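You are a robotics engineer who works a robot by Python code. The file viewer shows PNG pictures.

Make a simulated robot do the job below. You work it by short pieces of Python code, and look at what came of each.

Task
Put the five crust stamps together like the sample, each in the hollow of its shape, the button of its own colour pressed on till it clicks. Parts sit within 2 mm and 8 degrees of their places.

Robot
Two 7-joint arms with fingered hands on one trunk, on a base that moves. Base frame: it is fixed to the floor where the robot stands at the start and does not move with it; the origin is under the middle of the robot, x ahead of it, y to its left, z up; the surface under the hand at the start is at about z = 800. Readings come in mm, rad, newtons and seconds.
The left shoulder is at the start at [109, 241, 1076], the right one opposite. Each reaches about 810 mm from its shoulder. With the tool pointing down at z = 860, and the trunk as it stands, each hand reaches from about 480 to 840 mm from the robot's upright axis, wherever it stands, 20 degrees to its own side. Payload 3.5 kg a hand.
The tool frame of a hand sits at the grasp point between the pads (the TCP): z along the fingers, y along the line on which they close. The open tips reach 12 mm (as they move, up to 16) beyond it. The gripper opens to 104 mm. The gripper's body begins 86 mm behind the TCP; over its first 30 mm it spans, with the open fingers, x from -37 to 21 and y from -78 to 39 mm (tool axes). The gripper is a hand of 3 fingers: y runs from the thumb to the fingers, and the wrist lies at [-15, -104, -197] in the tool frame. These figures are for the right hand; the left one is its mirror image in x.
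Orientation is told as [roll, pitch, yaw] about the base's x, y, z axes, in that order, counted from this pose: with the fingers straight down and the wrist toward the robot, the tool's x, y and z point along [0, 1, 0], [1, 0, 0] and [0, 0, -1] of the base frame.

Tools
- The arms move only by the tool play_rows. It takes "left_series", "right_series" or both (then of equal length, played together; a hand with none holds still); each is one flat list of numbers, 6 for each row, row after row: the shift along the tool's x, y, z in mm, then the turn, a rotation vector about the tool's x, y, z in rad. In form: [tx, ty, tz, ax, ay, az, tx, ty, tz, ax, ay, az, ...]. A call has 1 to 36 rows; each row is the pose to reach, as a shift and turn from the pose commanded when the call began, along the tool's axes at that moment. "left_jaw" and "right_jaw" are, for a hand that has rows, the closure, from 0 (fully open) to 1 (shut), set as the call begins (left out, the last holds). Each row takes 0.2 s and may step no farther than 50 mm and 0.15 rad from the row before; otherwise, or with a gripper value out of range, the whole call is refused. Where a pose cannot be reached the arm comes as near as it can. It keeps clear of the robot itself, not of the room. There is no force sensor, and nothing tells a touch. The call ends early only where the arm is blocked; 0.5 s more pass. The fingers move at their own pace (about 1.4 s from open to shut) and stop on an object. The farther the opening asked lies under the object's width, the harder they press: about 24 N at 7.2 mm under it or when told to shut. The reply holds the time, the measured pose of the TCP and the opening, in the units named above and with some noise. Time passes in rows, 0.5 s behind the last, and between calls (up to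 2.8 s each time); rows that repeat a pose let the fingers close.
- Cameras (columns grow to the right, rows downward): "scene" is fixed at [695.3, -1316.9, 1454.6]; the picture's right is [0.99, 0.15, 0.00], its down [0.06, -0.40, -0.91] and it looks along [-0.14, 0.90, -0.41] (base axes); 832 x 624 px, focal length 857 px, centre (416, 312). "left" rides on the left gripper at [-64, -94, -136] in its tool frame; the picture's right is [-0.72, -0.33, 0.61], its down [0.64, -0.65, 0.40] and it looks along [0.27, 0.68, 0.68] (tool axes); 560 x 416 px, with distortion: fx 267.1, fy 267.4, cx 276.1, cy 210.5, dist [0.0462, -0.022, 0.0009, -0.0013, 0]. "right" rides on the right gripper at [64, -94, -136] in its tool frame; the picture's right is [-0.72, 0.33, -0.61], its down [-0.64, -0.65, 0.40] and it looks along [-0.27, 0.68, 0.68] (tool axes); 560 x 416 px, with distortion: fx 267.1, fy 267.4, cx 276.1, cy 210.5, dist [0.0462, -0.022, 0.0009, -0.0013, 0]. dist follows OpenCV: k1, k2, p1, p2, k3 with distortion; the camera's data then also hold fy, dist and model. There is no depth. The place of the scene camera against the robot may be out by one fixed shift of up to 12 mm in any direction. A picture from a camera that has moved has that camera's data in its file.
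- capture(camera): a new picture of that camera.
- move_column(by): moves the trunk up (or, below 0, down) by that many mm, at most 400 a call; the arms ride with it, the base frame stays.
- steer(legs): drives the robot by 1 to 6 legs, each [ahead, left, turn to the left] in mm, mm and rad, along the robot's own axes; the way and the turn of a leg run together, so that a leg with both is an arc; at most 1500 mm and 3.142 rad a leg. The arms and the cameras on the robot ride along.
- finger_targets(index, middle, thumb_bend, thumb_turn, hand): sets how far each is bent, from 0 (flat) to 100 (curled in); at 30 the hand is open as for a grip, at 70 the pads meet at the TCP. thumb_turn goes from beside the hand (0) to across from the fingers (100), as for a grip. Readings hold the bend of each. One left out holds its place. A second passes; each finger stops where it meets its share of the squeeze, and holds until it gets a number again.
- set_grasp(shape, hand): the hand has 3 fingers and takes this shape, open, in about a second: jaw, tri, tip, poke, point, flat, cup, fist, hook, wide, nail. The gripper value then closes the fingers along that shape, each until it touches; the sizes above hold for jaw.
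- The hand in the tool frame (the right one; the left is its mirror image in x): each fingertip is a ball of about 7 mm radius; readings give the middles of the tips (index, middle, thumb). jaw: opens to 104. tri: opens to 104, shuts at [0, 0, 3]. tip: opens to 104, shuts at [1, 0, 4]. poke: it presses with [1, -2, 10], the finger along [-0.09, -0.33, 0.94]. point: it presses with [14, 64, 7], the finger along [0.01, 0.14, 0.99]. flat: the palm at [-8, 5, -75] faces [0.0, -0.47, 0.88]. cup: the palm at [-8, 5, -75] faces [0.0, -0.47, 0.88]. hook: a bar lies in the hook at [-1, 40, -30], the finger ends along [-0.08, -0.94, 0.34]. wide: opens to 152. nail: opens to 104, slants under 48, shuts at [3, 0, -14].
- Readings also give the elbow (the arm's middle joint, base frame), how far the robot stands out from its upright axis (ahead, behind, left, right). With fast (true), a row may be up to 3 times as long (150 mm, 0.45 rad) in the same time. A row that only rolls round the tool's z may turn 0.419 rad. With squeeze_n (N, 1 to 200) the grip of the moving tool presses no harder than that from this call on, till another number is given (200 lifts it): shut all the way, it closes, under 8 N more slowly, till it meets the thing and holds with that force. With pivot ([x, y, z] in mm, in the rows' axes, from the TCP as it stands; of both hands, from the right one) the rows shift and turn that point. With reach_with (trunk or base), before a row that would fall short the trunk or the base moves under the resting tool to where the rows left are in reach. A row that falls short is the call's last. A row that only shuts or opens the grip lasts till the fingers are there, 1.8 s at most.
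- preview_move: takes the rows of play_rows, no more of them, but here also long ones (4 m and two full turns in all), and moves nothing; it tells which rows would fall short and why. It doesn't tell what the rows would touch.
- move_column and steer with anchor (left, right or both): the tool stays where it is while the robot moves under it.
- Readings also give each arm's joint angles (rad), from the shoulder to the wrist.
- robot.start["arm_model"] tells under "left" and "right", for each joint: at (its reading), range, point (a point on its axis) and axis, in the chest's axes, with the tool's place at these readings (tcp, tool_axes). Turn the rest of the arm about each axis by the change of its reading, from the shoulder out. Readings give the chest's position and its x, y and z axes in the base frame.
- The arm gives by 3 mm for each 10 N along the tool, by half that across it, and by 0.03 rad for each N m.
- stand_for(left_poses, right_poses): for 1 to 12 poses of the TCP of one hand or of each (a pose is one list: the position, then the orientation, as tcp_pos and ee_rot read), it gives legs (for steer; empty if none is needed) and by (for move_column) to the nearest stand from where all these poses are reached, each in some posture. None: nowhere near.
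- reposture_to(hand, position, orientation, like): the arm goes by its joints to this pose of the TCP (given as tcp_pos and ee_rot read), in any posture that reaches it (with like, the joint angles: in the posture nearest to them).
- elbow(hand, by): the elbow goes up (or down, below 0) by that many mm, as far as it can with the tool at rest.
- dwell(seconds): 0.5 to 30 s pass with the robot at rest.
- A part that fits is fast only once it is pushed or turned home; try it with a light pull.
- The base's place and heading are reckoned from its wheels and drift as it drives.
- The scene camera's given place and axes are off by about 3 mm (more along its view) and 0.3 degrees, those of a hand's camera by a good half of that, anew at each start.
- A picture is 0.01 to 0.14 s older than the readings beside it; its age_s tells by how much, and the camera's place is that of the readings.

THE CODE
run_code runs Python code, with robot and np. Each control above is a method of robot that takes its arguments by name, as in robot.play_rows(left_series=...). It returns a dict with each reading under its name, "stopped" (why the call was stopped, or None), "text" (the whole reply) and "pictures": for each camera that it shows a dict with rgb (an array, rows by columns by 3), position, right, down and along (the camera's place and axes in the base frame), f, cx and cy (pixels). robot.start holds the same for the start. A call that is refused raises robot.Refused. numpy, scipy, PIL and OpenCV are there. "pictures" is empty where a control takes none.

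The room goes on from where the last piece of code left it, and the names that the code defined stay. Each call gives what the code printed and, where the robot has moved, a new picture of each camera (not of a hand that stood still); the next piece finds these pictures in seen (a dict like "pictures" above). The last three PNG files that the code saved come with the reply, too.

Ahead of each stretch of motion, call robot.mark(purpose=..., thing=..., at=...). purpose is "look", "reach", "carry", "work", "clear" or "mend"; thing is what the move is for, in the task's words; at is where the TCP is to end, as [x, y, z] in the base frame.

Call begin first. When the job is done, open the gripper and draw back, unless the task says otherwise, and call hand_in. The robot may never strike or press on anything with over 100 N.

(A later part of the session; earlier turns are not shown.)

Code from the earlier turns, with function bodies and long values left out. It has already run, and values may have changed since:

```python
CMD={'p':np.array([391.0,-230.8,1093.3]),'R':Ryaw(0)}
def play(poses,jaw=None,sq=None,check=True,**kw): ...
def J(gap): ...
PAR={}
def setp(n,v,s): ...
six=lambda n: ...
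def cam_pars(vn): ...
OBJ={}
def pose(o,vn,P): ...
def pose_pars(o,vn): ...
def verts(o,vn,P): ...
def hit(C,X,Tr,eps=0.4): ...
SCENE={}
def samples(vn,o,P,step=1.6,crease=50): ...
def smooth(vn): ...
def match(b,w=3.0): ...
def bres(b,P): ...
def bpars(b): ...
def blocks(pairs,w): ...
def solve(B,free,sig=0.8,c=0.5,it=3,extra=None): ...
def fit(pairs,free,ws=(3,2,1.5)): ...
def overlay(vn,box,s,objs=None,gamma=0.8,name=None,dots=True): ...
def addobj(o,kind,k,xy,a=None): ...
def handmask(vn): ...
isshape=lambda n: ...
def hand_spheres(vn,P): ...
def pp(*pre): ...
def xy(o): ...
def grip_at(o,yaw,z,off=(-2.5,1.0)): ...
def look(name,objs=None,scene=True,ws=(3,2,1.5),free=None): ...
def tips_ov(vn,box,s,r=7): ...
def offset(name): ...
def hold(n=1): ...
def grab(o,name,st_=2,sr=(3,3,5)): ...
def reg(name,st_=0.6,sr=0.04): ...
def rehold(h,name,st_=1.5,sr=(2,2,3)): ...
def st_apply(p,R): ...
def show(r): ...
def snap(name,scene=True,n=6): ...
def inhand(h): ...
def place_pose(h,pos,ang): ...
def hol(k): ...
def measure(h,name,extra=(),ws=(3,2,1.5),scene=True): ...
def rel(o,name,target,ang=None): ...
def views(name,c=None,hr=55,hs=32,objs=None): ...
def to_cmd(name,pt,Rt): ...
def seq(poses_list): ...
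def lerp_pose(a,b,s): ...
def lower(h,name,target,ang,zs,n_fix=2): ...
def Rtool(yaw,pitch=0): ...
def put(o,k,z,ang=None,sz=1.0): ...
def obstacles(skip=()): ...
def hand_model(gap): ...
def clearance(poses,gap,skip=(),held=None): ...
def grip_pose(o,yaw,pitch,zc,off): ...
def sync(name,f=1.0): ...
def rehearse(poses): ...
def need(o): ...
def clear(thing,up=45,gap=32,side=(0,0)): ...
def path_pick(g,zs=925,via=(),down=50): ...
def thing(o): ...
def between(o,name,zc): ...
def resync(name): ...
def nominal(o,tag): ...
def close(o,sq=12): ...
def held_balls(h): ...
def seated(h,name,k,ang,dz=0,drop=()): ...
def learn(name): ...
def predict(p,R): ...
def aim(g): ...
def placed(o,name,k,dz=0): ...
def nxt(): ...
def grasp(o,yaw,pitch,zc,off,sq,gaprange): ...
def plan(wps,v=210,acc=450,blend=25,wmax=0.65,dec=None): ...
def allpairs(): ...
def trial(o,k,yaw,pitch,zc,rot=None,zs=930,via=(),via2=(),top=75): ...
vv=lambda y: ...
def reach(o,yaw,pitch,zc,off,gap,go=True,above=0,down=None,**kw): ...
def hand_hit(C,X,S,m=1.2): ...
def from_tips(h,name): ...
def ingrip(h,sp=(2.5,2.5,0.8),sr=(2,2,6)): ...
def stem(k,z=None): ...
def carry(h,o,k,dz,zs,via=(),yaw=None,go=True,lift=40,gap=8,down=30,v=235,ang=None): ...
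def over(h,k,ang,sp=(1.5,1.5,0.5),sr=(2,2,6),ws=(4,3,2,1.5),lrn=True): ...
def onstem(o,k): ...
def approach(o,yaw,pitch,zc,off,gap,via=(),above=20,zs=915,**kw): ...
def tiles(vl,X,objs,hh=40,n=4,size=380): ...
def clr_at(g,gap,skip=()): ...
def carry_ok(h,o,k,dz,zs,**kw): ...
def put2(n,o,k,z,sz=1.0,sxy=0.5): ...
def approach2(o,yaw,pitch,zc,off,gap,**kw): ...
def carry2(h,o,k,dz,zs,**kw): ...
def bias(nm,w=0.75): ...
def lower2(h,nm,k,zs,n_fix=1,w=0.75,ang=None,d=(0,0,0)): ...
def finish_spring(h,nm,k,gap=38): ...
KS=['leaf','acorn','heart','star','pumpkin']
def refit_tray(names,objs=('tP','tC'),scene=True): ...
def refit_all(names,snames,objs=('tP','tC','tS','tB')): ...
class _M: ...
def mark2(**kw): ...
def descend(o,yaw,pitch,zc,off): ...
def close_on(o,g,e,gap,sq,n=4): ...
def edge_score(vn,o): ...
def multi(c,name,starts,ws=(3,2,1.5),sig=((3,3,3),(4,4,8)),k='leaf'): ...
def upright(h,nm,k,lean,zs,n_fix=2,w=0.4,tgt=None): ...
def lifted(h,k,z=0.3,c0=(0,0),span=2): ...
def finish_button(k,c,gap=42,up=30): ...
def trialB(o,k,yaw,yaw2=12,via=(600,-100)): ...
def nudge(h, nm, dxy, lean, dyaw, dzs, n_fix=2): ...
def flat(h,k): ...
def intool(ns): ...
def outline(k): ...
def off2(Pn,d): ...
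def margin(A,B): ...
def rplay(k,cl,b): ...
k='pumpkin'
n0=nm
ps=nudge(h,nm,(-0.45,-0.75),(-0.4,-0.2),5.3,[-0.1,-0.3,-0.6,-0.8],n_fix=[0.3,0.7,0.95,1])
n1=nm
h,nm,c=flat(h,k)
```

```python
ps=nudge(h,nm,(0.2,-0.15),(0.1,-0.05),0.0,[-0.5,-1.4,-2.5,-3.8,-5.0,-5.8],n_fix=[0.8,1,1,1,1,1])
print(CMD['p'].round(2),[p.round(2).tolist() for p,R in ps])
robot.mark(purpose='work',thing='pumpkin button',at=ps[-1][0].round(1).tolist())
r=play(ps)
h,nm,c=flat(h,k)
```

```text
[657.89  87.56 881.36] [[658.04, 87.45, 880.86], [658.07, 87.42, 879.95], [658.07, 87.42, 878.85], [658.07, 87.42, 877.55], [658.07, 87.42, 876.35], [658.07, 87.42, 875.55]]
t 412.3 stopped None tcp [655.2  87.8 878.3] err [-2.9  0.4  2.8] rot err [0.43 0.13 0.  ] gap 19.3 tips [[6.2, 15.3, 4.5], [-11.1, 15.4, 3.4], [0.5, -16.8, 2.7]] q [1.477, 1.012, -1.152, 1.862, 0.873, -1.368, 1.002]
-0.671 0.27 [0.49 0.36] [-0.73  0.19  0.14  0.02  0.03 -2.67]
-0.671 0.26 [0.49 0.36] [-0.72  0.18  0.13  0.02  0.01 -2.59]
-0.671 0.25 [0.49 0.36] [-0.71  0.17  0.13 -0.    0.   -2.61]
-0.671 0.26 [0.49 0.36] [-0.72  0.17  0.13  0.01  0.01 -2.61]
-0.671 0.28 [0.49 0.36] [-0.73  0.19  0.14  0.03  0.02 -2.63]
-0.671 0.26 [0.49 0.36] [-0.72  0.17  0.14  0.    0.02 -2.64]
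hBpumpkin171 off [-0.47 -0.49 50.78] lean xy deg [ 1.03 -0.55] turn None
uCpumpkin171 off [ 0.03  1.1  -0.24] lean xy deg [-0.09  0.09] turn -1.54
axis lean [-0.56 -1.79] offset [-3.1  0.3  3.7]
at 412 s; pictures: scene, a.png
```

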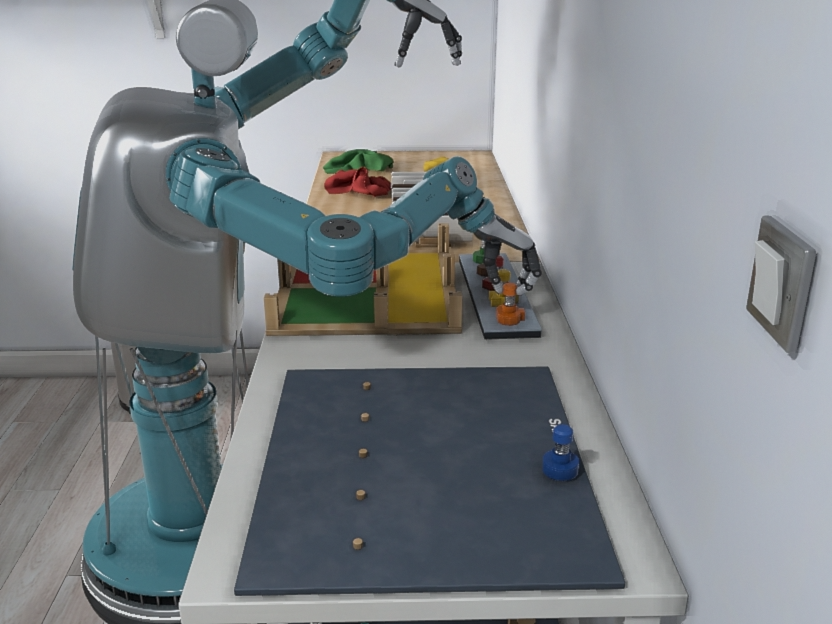

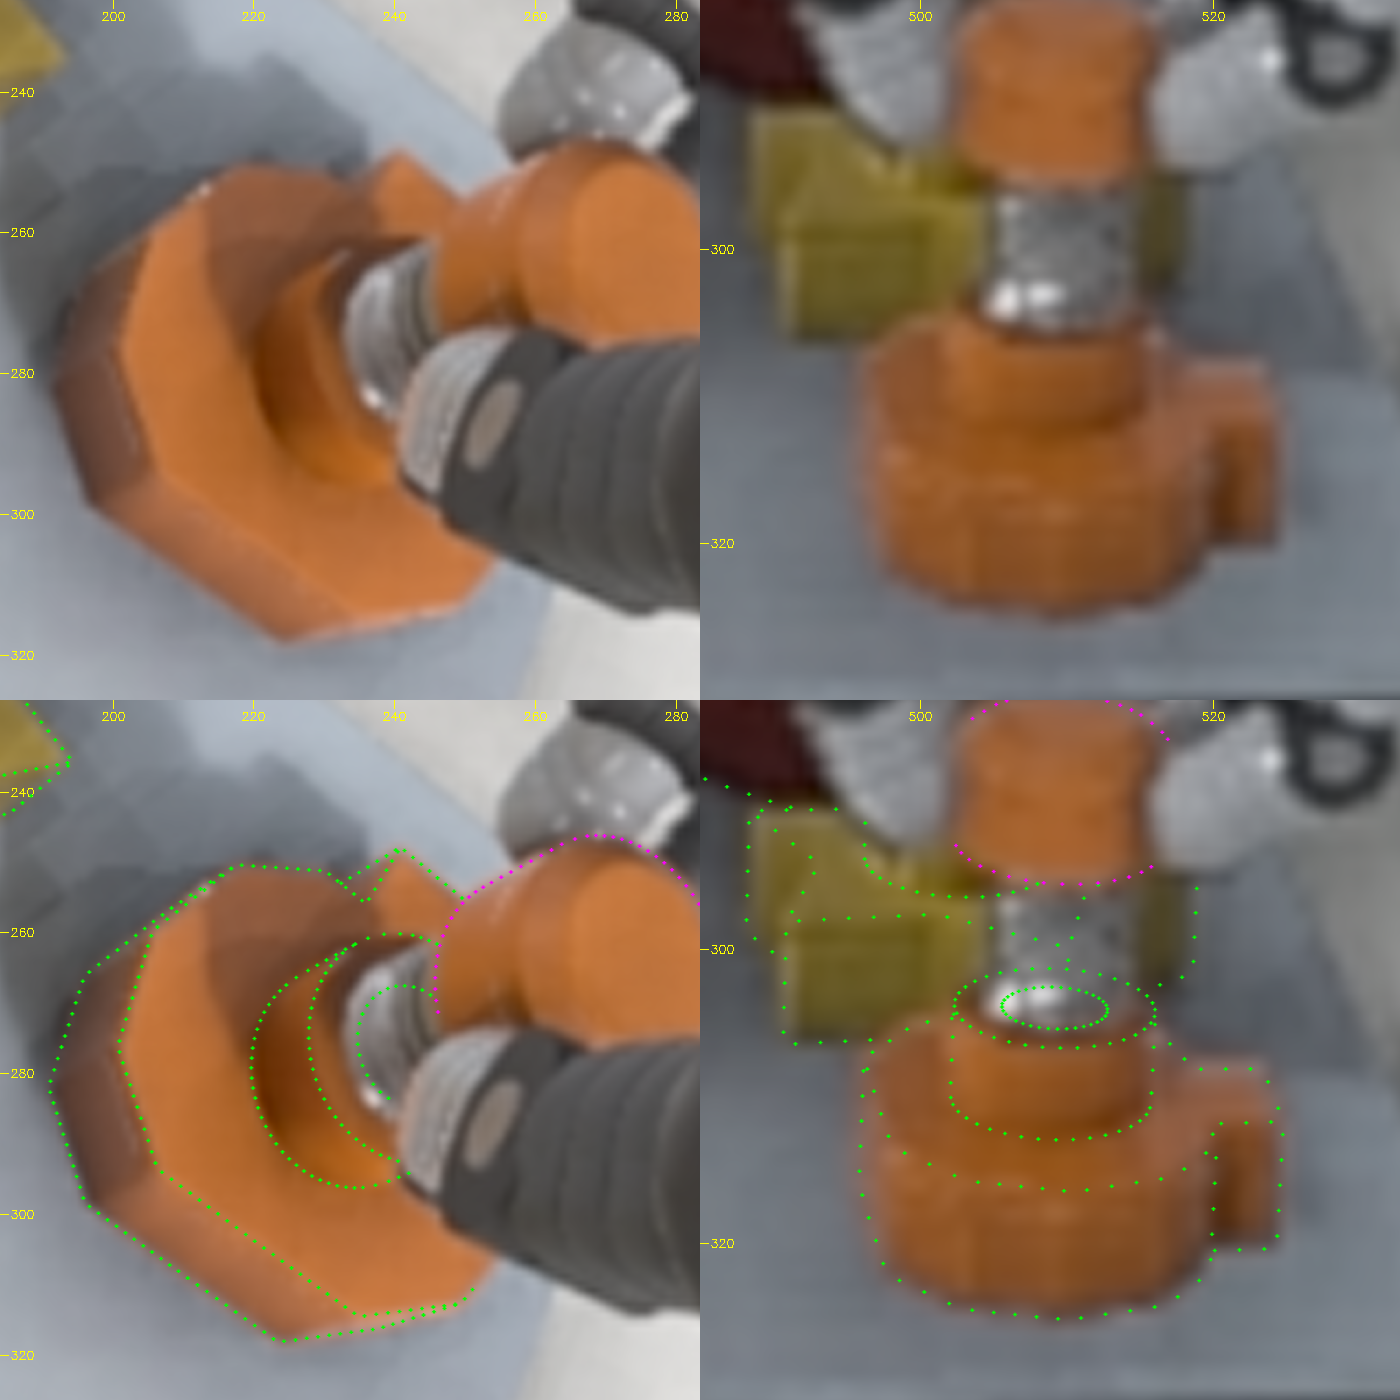

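```python
intool([n1,'170',nm])
ps=nudge(h,nm,(0.1,0.3),(-0.1,-1.6),0.0,[3.0,5.3,6.4,6.6,6.4],n_fix=[0,0,0.35,0.8,1])
print(CMD['p'].round(2),[p.round(2).tolist() for p,R in ps])
robot.mark(purpose='mend',thing='pumpkin stamp',at=ps[-1][0].round(1).tolist())
n2=nm
r=play(ps)
h,nm,c=flat(h,k)
intool([n2,nm])
```

```text
169 tool rpy [-0.19 -2.08  6.66] cmd [-0.3  -1.68  6.51] button in tool [-3.79 -0.76 12.19] foot in tool [-3.7  -2.1  62.17] cutter yaw in tool 85.51
170 tool rpy [-0.43 -1.36 12.03] cmd [-0.46 -1.26 11.81] button in tool [-3.51 -0.87 11.97] foot in tool [-2.19 -2.37 61.93] cutter yaw in tool 90.88
171 tool rpy [-0.23 -1.43 11.97] cmd [-0.53 -1.35 11.81] button in tool [-3.75 -1.09 10.03] foot in tool [-2.12 -1.53 60.  ] cutter yaw in tool 91.02
[658.07  87.42 875.55] [[658.07, 87.42, 878.55], [658.07, 87.42, 880.85], [658.11, 87.63, 881.92], [658.17, 87.89, 882.07], [658.19, 88.0, 881.84]]
t 413.5 stopped None tcp [656.   88.8 881.5] err [-2.2  0.8 -0.3] rot err [ 0.25 -0.11  0.14] gap 19.1 tips [[6.2, 15.3, 4.5], [-11.1, 15.4, 3.4], [0.5, -16.8, 2.7]] q [1.496, 0.991, -1.157, 1.857, 0.867, -1.412, 0.991]
-0.658 0.25 [0.48 0.35] [-0.2  -0.71  0.16 -0.12 -0.04 -1.61]
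-0.658 0.25 [0.48 0.35] [-0.21 -0.7   0.17 -0.12 -0.03 -1.61]
-0.658 0.25 [0.48 0.35] [-0.22 -0.69  0.18 -0.09 -0.03 -1.61]
-0.658 0.26 [0.48 0.35] [-0.2  -0.7   0.16 -0.12 -0.04 -1.62]
-0.658 0.25 [0.48 0.35] [-0.22 -0.7   0.17 -0.11 -0.04 -1.62]
-0.658 0.25 [0.48 0.35] [-0.21 -0.71  0.17 -0.11 -0.05 -1.64]
hBpumpkin172 off [-0.63  0.54 54.29] lean xy deg [1.23 0.78] turn None
uCpumpkin172 off [ 0.56  0.21 -0.22] lean xy deg [-0.16  0.24] turn -0.48
axis lean [-1.25  0.35] offset [-3.7  1.2  1.6]
171 tool rpy [-0.23 -1.43 11.97] cmd [-0.53 -1.35 11.81] button in tool [-3.75 -1.09 10.03] foot in tool [-2.12 -1.53 60.  ] cutter yaw in tool 91.02
172 tool rpy [-2.07 -1.17 11.95] cmd [-2.07 -0.92 11.84] button in tool [-3.83 -0.87 10.85] foot in tool [-2.55 -0.89 60.83] cutter yaw in tool 89.91
at 414 s; pictures: scene, right, a.png
```

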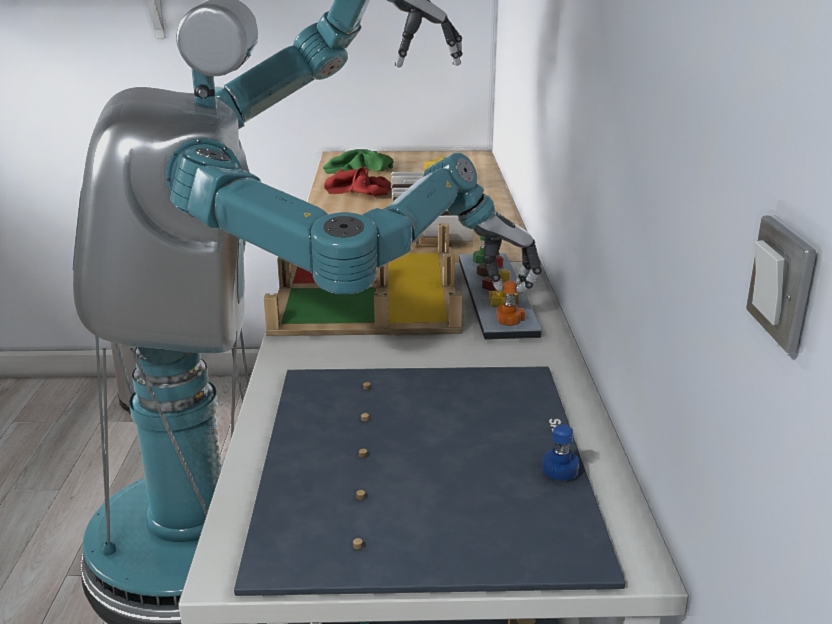

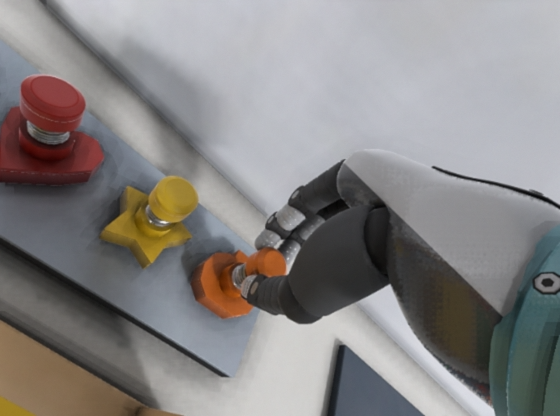

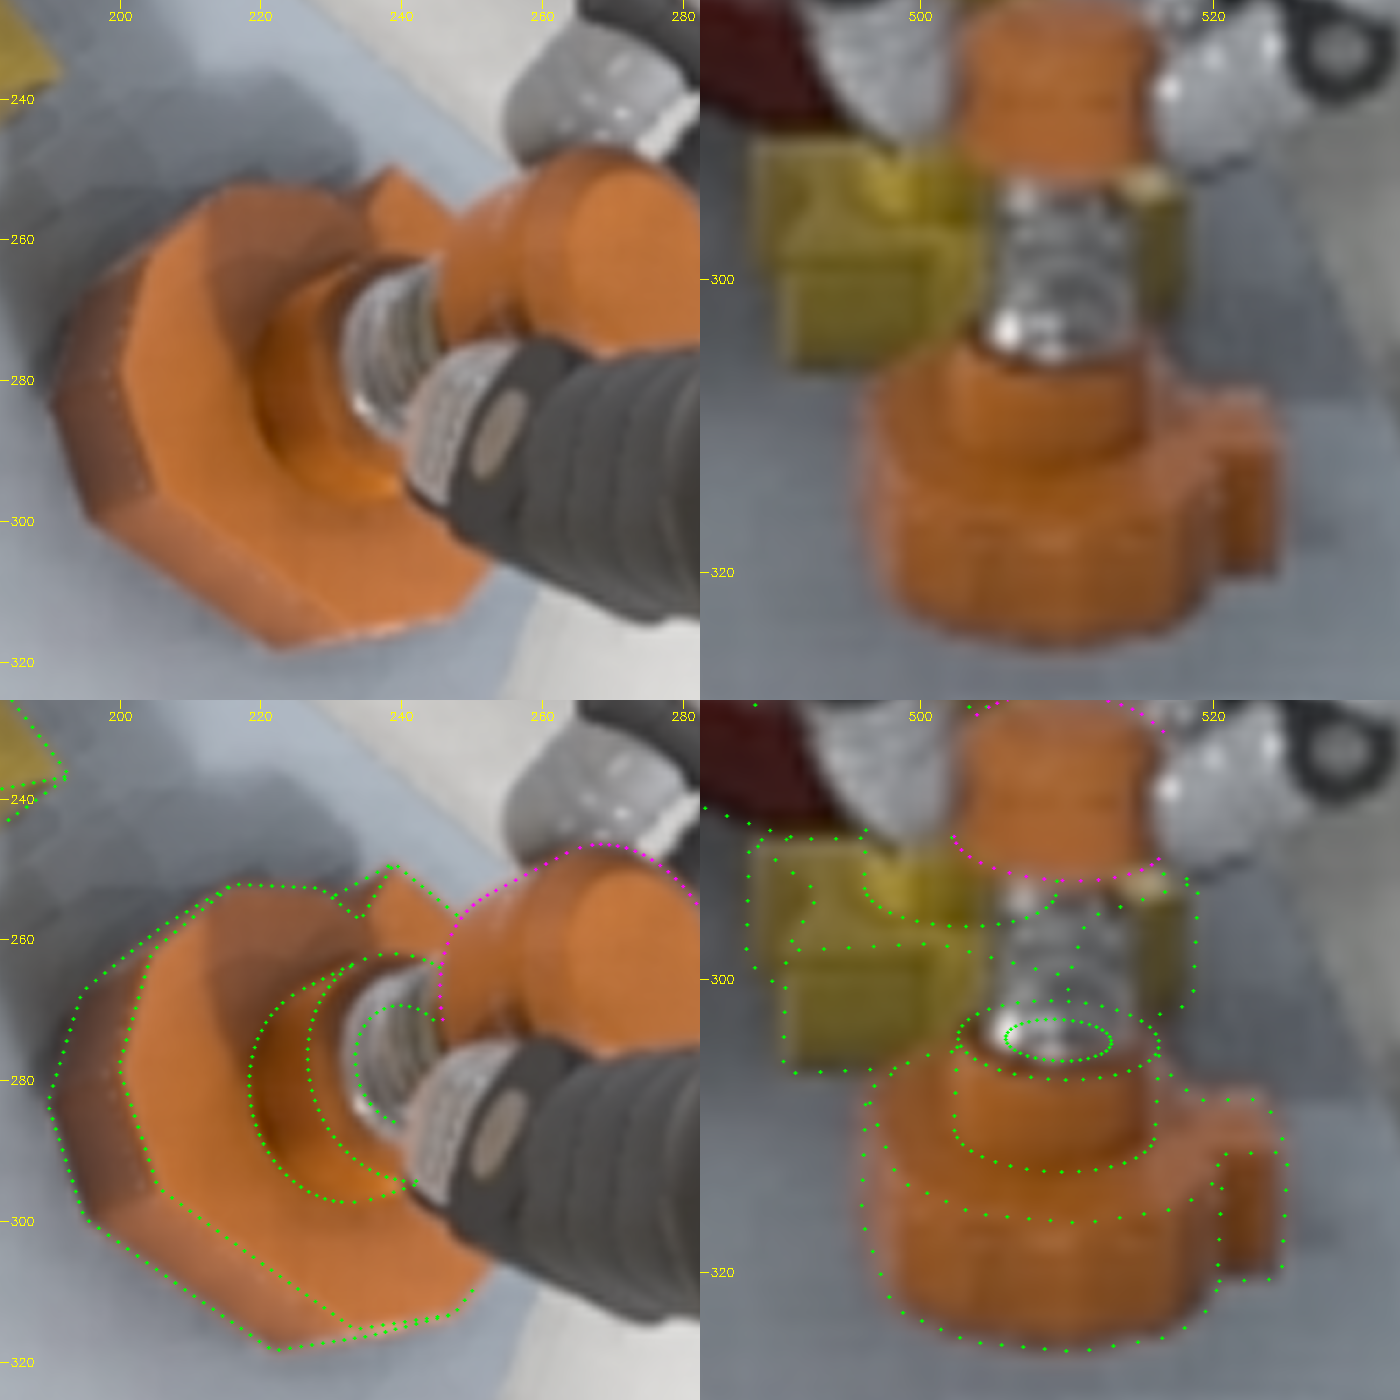

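```python
ps=nudge(h,nm,(0.45,0.1),(-1.4,0.4),-0.5,[-0.7,-1.6,-2.3,-2.5],n_fix=[0.4,0.8,1,1])
print(CMD['p'].round(2),[p.round(2).tolist() for p,R in ps])
robot.mark(purpose='mend',thing='pumpkin stamp',at=ps[-1][0].round(1).tolist())
n2=nm
r=play(ps)
h,nm,c=flat(h,k)
intool([n2,nm])
```

```text
[658.19  88.   881.84] [[658.49, 88.01, 881.16], [658.79, 88.02, 880.27], [658.94, 88.03, 879.57], [658.94, 88.03, 879.37]]
t 414.4 stopped None tcp [655.8  89.3 880.7] err [-3.2  1.3  1.3] rot err [-0.08  0.09  0.06] gap 19.1 tips [[6.2, 15.3, 4.5], [-11.1, 15.4, 3.4], [0.5, -16.8, 2.7]] q [1.496, 0.981, -1.154, 1.831, 0.888, -1.417, 0.984]
-0.668 0.26 [0.49 0.35] [-0.02 -0.64  0.15  0.01 -0.17 -1.25]
-0.668 0.27 [0.49 0.35] [-0.02 -0.63  0.15  0.02 -0.18 -1.24]
-0.668 0.27 [0.49 0.35] [-0.03 -0.64  0.15  0.02 -0.16 -1.28]
-0.668 0.26 [0.49 0.35] [-0.02 -0.64  0.15  0.   -0.17 -1.25]
-0.668 0.27 [0.49 0.35] [-0.01 -0.63  0.15  0.03 -0.18 -1.19]
-0.668 0.27 [0.49 0.35] [-0.02 -0.63  0.16  0.03 -0.17 -1.18]
hBpumpkin173 off [-0.15  0.79 52.03] lean xy deg [2.14 0.91] turn None
uCpumpkin173 off [ 0.74  0.28 -0.22] lean xy deg [-0.3  0.1] turn -0.12
axis lean [-0.98  0.56] offset [-3.4  1.2  1.6]
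172 tool rpy [-2.07 -1.17 11.95] cmd [-2.07 -0.92 11.84] button in tool [-3.83 -0.87 10.85] foot in tool [-2.55 -0.89 60.83] cutter yaw in tool 89.91
173 tool rpy [-1.56  0.2  11.42] cmd [-1.39  0.36 11.34] button in tool [-3.62 -1.07 10.57] foot in tool [-2.9  -0.15 60.56] cutter yaw in tool 89.06
at 414 s; pictures: scene, a.png
```

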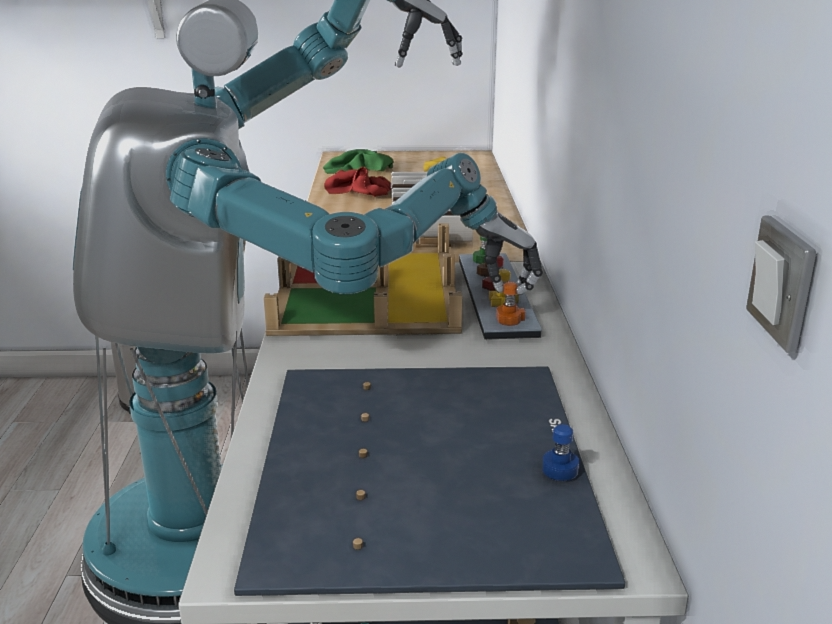

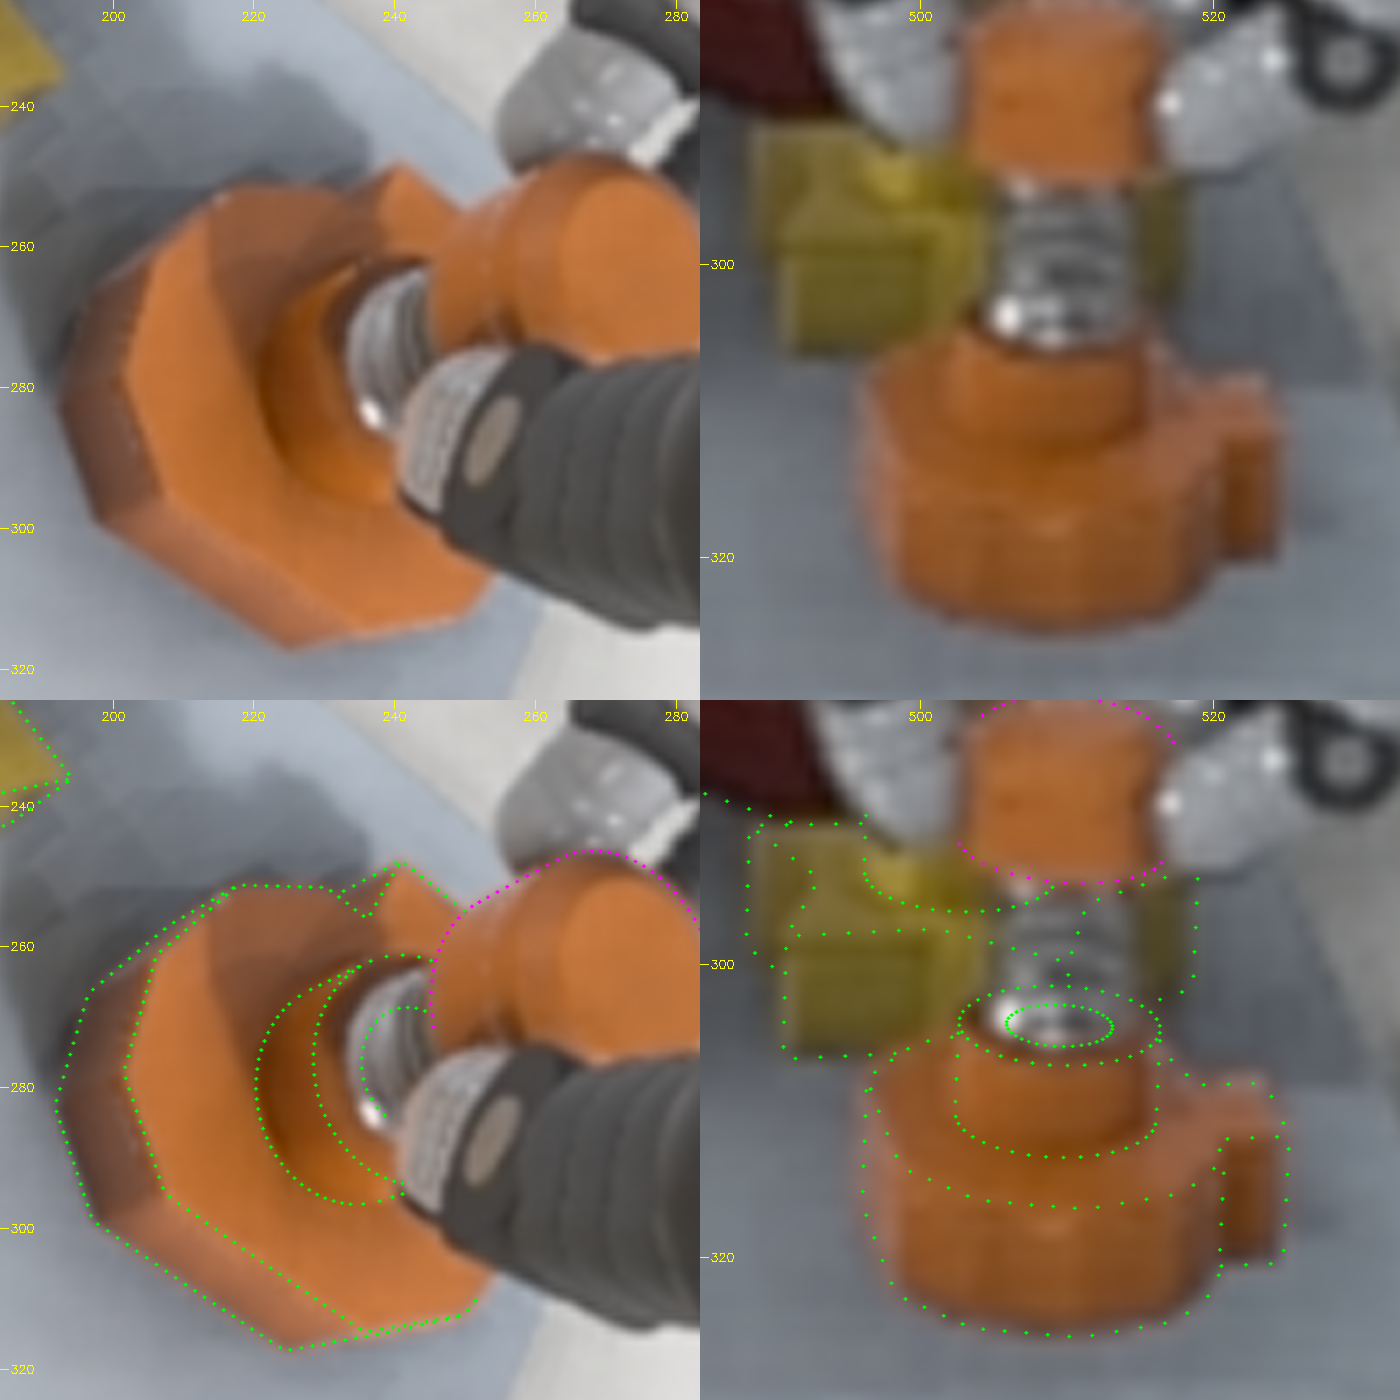

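```python
ps=nudge(h,nm,(0.0,0.1),(0.0,0.0),0.0,[-0.7,-1.6,-2.6,-3.8,-4.9,-5.5],n_fix=[0.8,1,1,1,1,1])
print(CMD['p'].round(2),[p.round(2).tolist() for p,R in ps])
robot.mark(purpose='mend',thing='pumpkin stamp',at=ps[-1][0].round(1).tolist())
n2=nm
r=play(ps)
h,nm,c=flat(h,k)
intool([n2,nm])
```

```text
[658.94  88.03 879.37] [[658.94, 88.11, 878.67], [658.94, 88.13, 877.77], [658.94, 88.13, 876.77], [658.94, 88.13, 875.57], [658.94, 88.13, 874.47], [658.94, 88.13, 873.87]]
t 416.1 stopped None tcp [655.5  88.6 874. ] err [-3.5  0.5  0.1] rot err [ 0.04 -0.18  0.29] gap 18.4 tips [[6.2, 15.3, 4.5], [-10.1, 16.1, 4.0], [0.5, -16.8, 2.7]] q [1.485, 0.983, -1.157, 1.829, 0.88, -1.405, 0.986]
-0.67 0.27 [0.49 0.37] [ 0.51 -0.54  0.12 -0.05 -0.1  -1.13]
-0.67 0.28 [0.49 0.37] [ 0.51 -0.55  0.11 -0.05 -0.1  -1.12]
-0.67 0.28 [0.49 0.37] [ 0.51 -0.55  0.12 -0.06 -0.11 -1.13]
-0.669 0.29 [0.49 0.37] [ 0.5  -0.55  0.12 -0.06 -0.09 -1.17]
-0.669 0.28 [0.49 0.37] [ 0.51 -0.54  0.12 -0.04 -0.09 -1.13]
-0.669 0.28 [0.49 0.37] [ 0.51 -0.54  0.12 -0.04 -0.09 -1.14]
hBpumpkin174 off [ 0.36  0.79 47.69] lean xy deg [1.28 0.35] turn None
uCpumpkin174 off [ 1.28  0.37 -0.26] lean xy deg [-0.22  0.16] turn 0.0
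axis lean [-1.09  0.5 ] offset [-2.9  0.9  2.3]
173 tool rpy [-1.56  0.2  11.42] cmd [-1.39  0.36 11.34] button in tool [-3.62 -1.07 10.57] foot in tool [-2.9  -0.15 60.56] cutter yaw in tool 89.06
174 tool rpy [-1.59  0.05 11.52] cmd [-1.39  0.36 11.34] button in tool [-3.44 -1.02 10.17] foot in tool [-2.67 -0.13 60.15] cutter yaw in tool 89.04
at 416 s; pictures: scene, right, a.png
```

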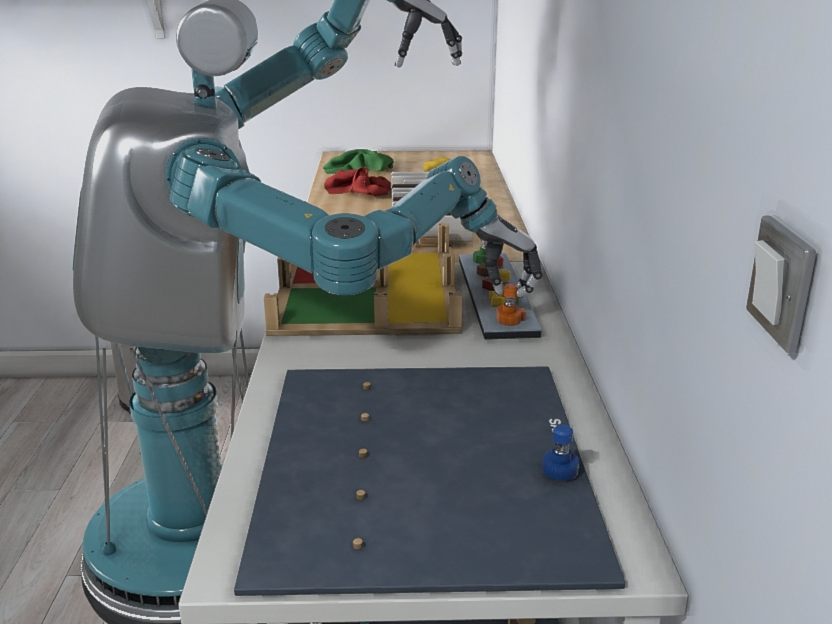

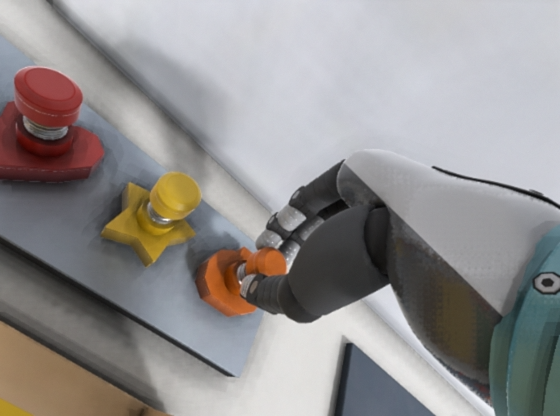

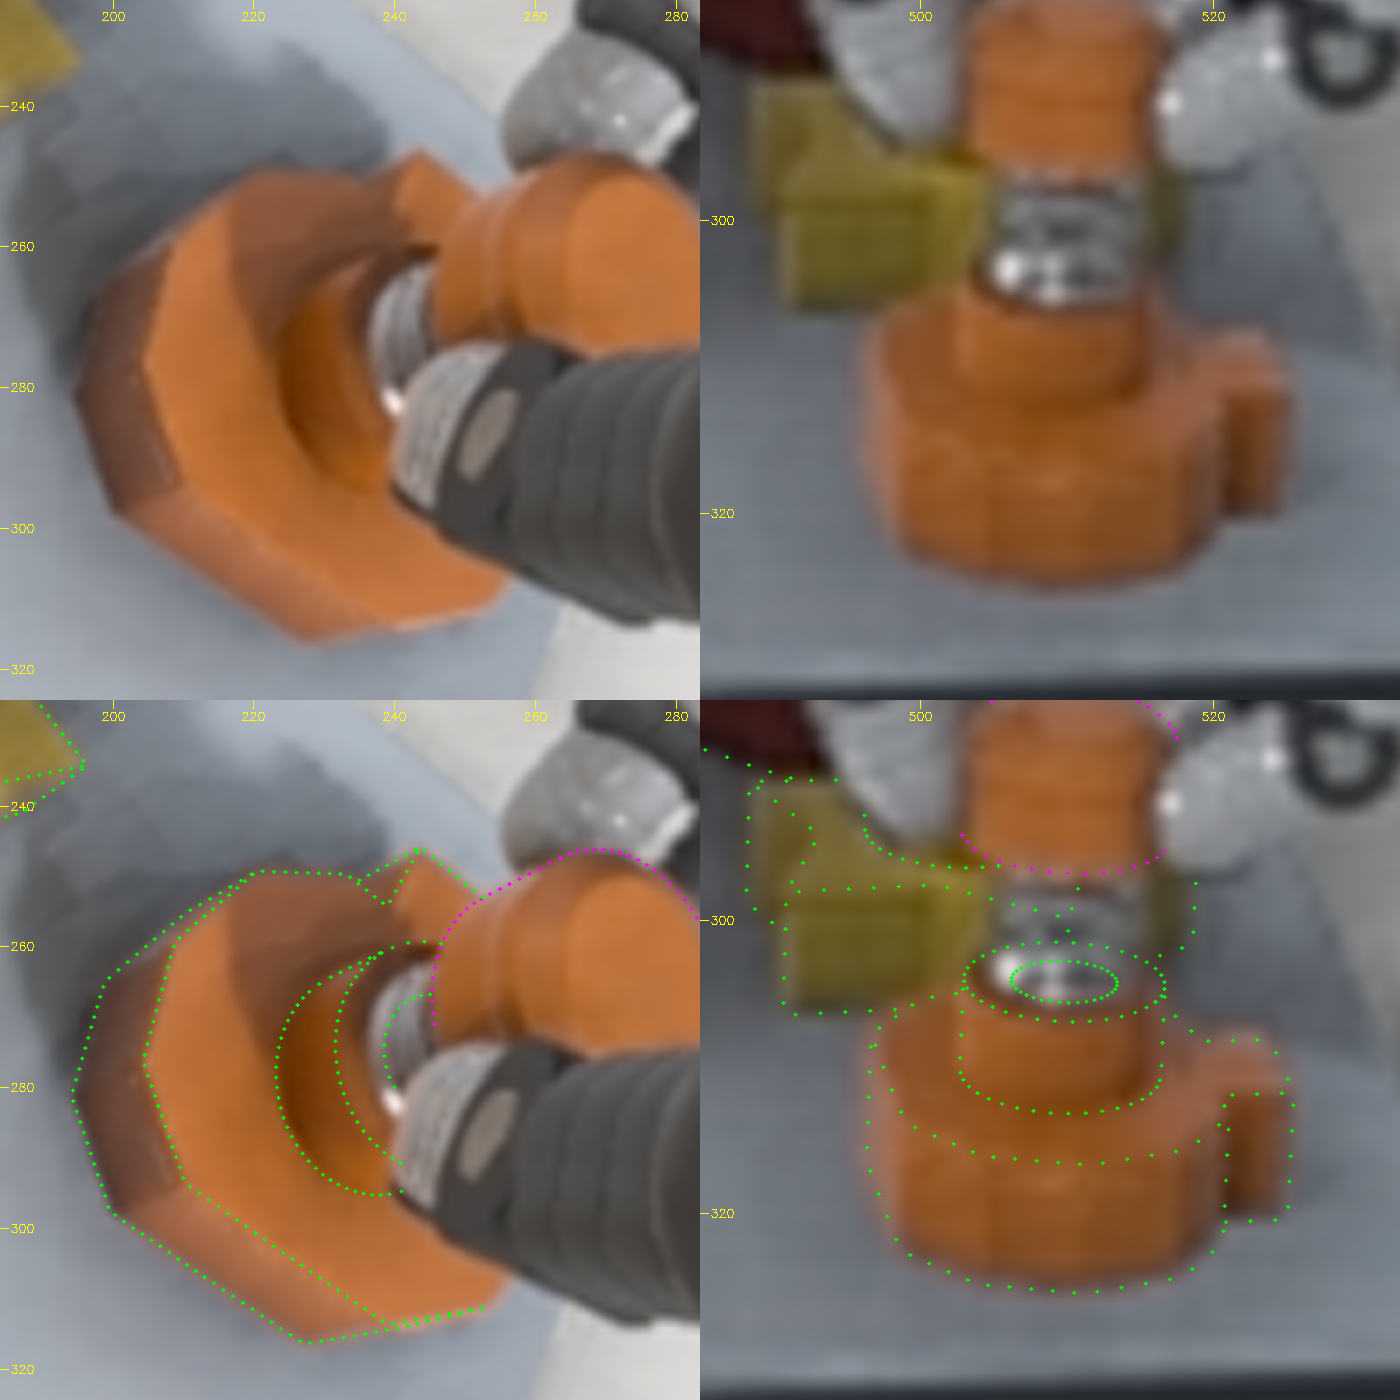

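```python
finish_button(k,c,up=35)
```

```text
t 418.5 stopped None tcp [656.9  88.6 908.6] err [-2.1  0.5 -0.3] rot err [ 0.02 -0.12  0.29] gap 42.4 tips [[6.5, 27.5, 3.8], [-11.1, 28.4, 4.2], [-0.2, -29.5, 3.3]] q [1.536, 0.97, -1.131, 1.815, 0.925, -1.461, 0.953]
fit 0.4 tool [656.8  89.2 909.2] minus cmd [-2.2  1.1  0.4] rpy [-1.49  0.16 11.55]
{'v175:x': -0.58, 'v175:y': 0.52, 'v175:z': 0.59, 'v175:rx': 0.01, 'v175:ry': 0.01, 'v175:rz': -0.01}
0.36
tCpumpkin off [ 1.26  0.52 -0.13] lean xy deg [-0.34  0.17] turn -0.03
tSpumpkin off [ 1.28  0.42 29.27] lean xy deg [-0.   -0.18] turn -12.48
tBpumpkin off [ 1.09  0.72 46.71] lean xy deg [-0.01 -0.03] turn -12.48
offset [-2.2  1.   0.5] predicted [-2.8  0.3  1.3]
at 419 s; pictures: scene, right, a.png
```

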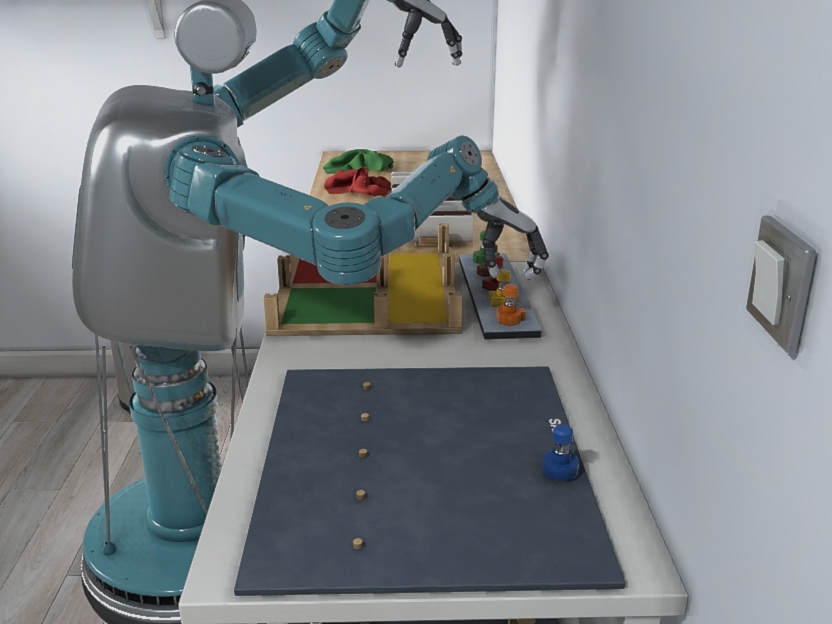

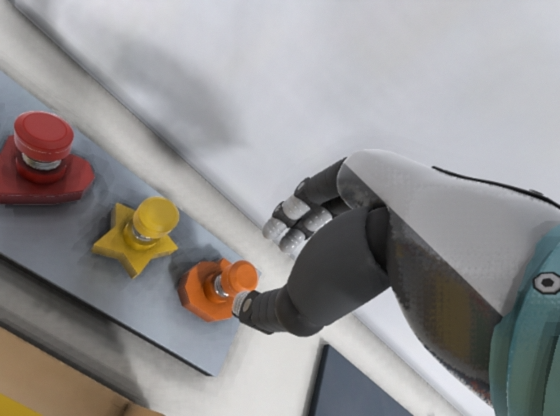

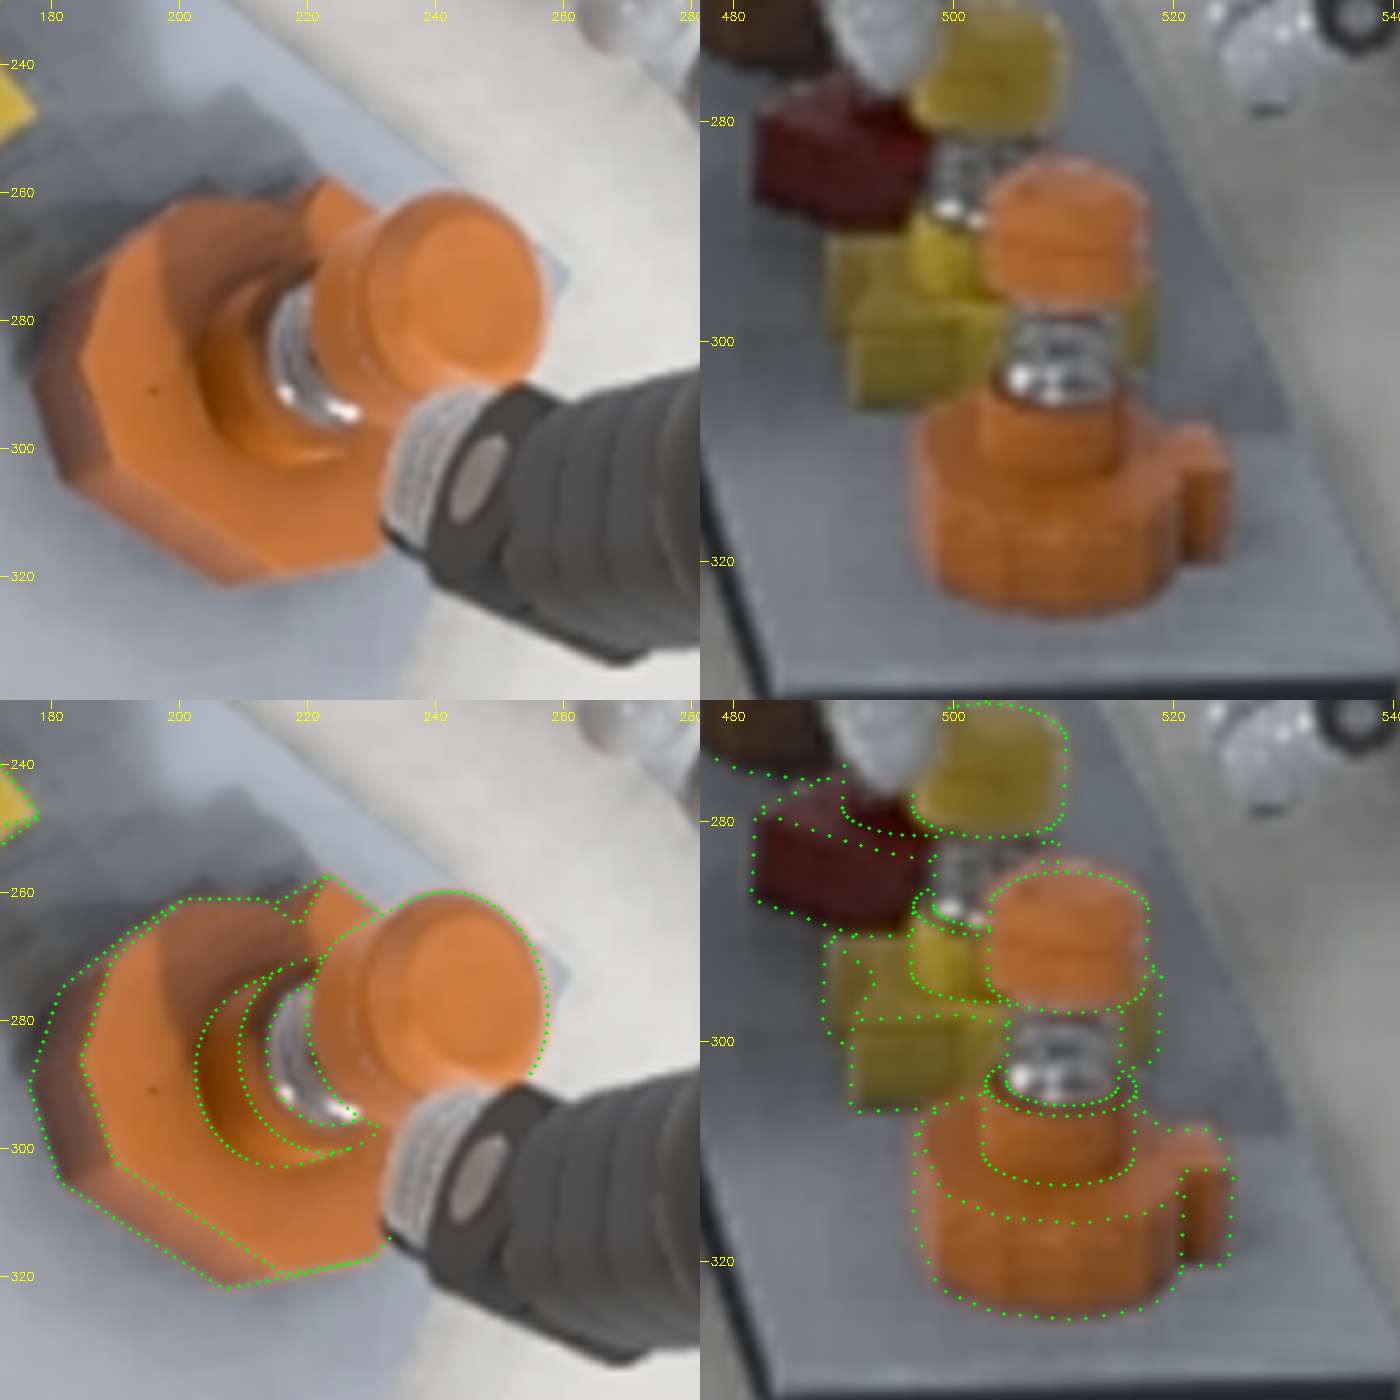

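```python
p0=CMD['p'].copy();pe=np.array([585,20,1000.])
ps=plan([(p0+[-3,0,35],CMD['R']),(pe,Rtool(15,-2))],v=190,acc=350)
t=rehearse(ps);print(t);assert t.startswith('every')
print([clr_at(g_,104)[:2] for g_ in ps[1:4]])
robot.mark(purpose='clear',thing='pumpkin button',at=pe.tolist())
r=play(ps,jaw=0,sq=200)
name=nxt();look(name)
```

```text
every row is in reach
[[('wall', 30), ('frame', 47)], [('wall', 46), ('frame', 64)], [('wall', 72), ('frame', 81)]]
t 420.4 stopped None tcp [584.   20.4 999.8] err [-1.   0.4 -0.2] rot err [-0.24 -0.06 -0.28] gap 102.8 tips [[5.7, 56.7, 2.8], [-11.1, 58.8, 3.9], [0.1, -58.6, 2.5]] q [1.616, 1.274, -0.937, 2.135, 1.199, -1.58, 0.904]
fit 0.33 tool [ 583.1   20.3 1001.1] minus cmd [-1.9  0.3  1.1] rpy [-0.23 -2.1  14.81]
{'v176:x': -0.88, 'v176:y': 0.18, 'v176:z': 0.68, 'v176:rx': 0.01, 'v176:ry': 0.01, 'v176:rz': 0.02}
at 420 s; pictures: scene, right
```

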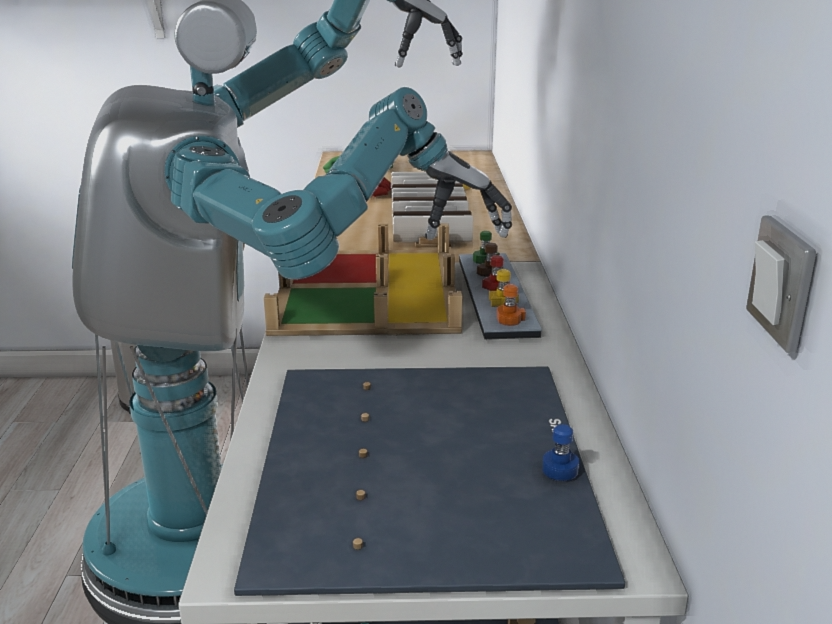

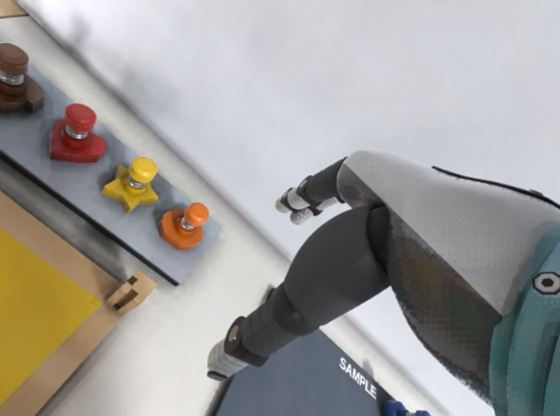

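```python
done={'137':KS[:2],'141':KS[:2],'148':KS[:3],'152':KS[:3],'159':KS[:4],'165':KS[:4],'175':KS,'176':KS}
for k_ in KS:
    for t in ('tC','tS','tB'):
        for c_,s in (('x',1),('y',1),('z',1),('rx',1),('ry',1)): setp(t+k_+':'+c_,PAR[t+k_+':'+c_],s)
    setp('tC'+k_+':rz',PAR['tC'+k_+':rz'],2)
pairs=[('R'+n,o_) for n,ks in done.items() for o_ in SCENE['R'+n] if (o_[:2] in ('tC','tS','tB') and o_[2:] in ks) or OBJ[o_][0]=='T']
pairs+=[('S176',o_) for o_ in SCENE['S176'] if o_[:2] in ('tC','tB')]
fr=lambda n:(n[:2] in ('tC','tS','tB') and not (n[1]!='C' and n.endswith('rz')))
rr,B=fit(pairs,fr,(2,1.5));print(rr)
for k_ in KS:
    for t in ('tC','tS','tB'):
        p,R=pose(t+k_,None,PAR);d=p-hol(k_);print(t+k_,d.round(2),'r',round(np.hypot(*d[:2]),2),'lean',np.degrees(R[:2,2]).round(1),'turn',round((PAR[t+k_+':rz']-PAR['tray:a']+36)%72-36,1) if t=='tC' else '')
print('sample button over mat, less the hollow',PAR['xB:z']-PAR['zmat']-4)
from PIL import Image
a=robot.start['pictures']['scene']['rgb'];b=seen['scene']['rgb']
Image.fromarray(np.hstack([a,b]).astype(np.uint8)).save('cmp.png')
cr=lambda im,x0,y0,x1,y1,s:Image.fromarray(im[y0:y1,x0:x1].astype(np.uint8)).resize(((x1-x0)*s,(y1-y0)*s),Image.LANCZOS)
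im=Image.new('RGB',(1500,900));im.paste(cr(b,450,220,550,345,7),(0,0));im.paste(cr(a,530,410,600,495,5),(720,0));im.paste(cr(b,530,410,600,495,5),(1090,0))
im.paste(cr(seen['right']['rgb'],0,30,240,260,2),(760,435));im.save('fin.png')
```

```text
0.32
tCleaf [ 0.15  0.65 -0.17] r 0.66 lean [-0.1  0.2] turn -0.6
tSleaf [-0.1   0.96 29.11] r 0.97 lean [-0.   0.1] turn 
tBleaf [-0.16  0.2  46.13] r 0.26 lean [-0.2  0.5] turn 
tCacorn [ 0.44  0.31 -0.21] r 0.54 lean [ 0.8 -0.1] turn -0.5
tSacorn [ 0.4   0.09 29.15] r 0.41 lean [0.1 0.3] turn 
tBacorn [ 0.21 -0.17 46.36] r 0.27 lean [ 0.  -0.2] turn 
tCheart [ 0.14  0.83 -0.04] r 0.84 lean [0.5 0.3] turn -0.9
tSheart [ 0.22  1.11 29.45] r 1.13 lean [0.1 0.2] turn 
tBheart [-0.12  0.32 46.55] r 0.34 lean [0.3 0.3] turn 
tCstar [1.28 0.38 0.14] r 1.33 lean [-0.4 -0. ] turn -1.0
tSstar [ 1.09  0.61 29.16] r 1.26 lean [-0.  -0.1] turn 
tBstar [ 0.66  0.26 46.91] r 0.71 lean [ 0.1 -0.5] turn 
tCpumpkin [ 1.23  0.64 -0.03] r 1.38 lean [-0.4  0. ] turn -0.1
tSpumpkin [ 1.23  0.45 29.2 ] r 1.31 lean [-0.  -0.2] turn 
tBpumpkin [ 0.99  0.84 46.65] r 1.3 lean [ 0.  -0.1] turn 
sample button over mat, less the hollow 47.48118386675321
at 420 s; pictures: cmp.png, fin.png
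```

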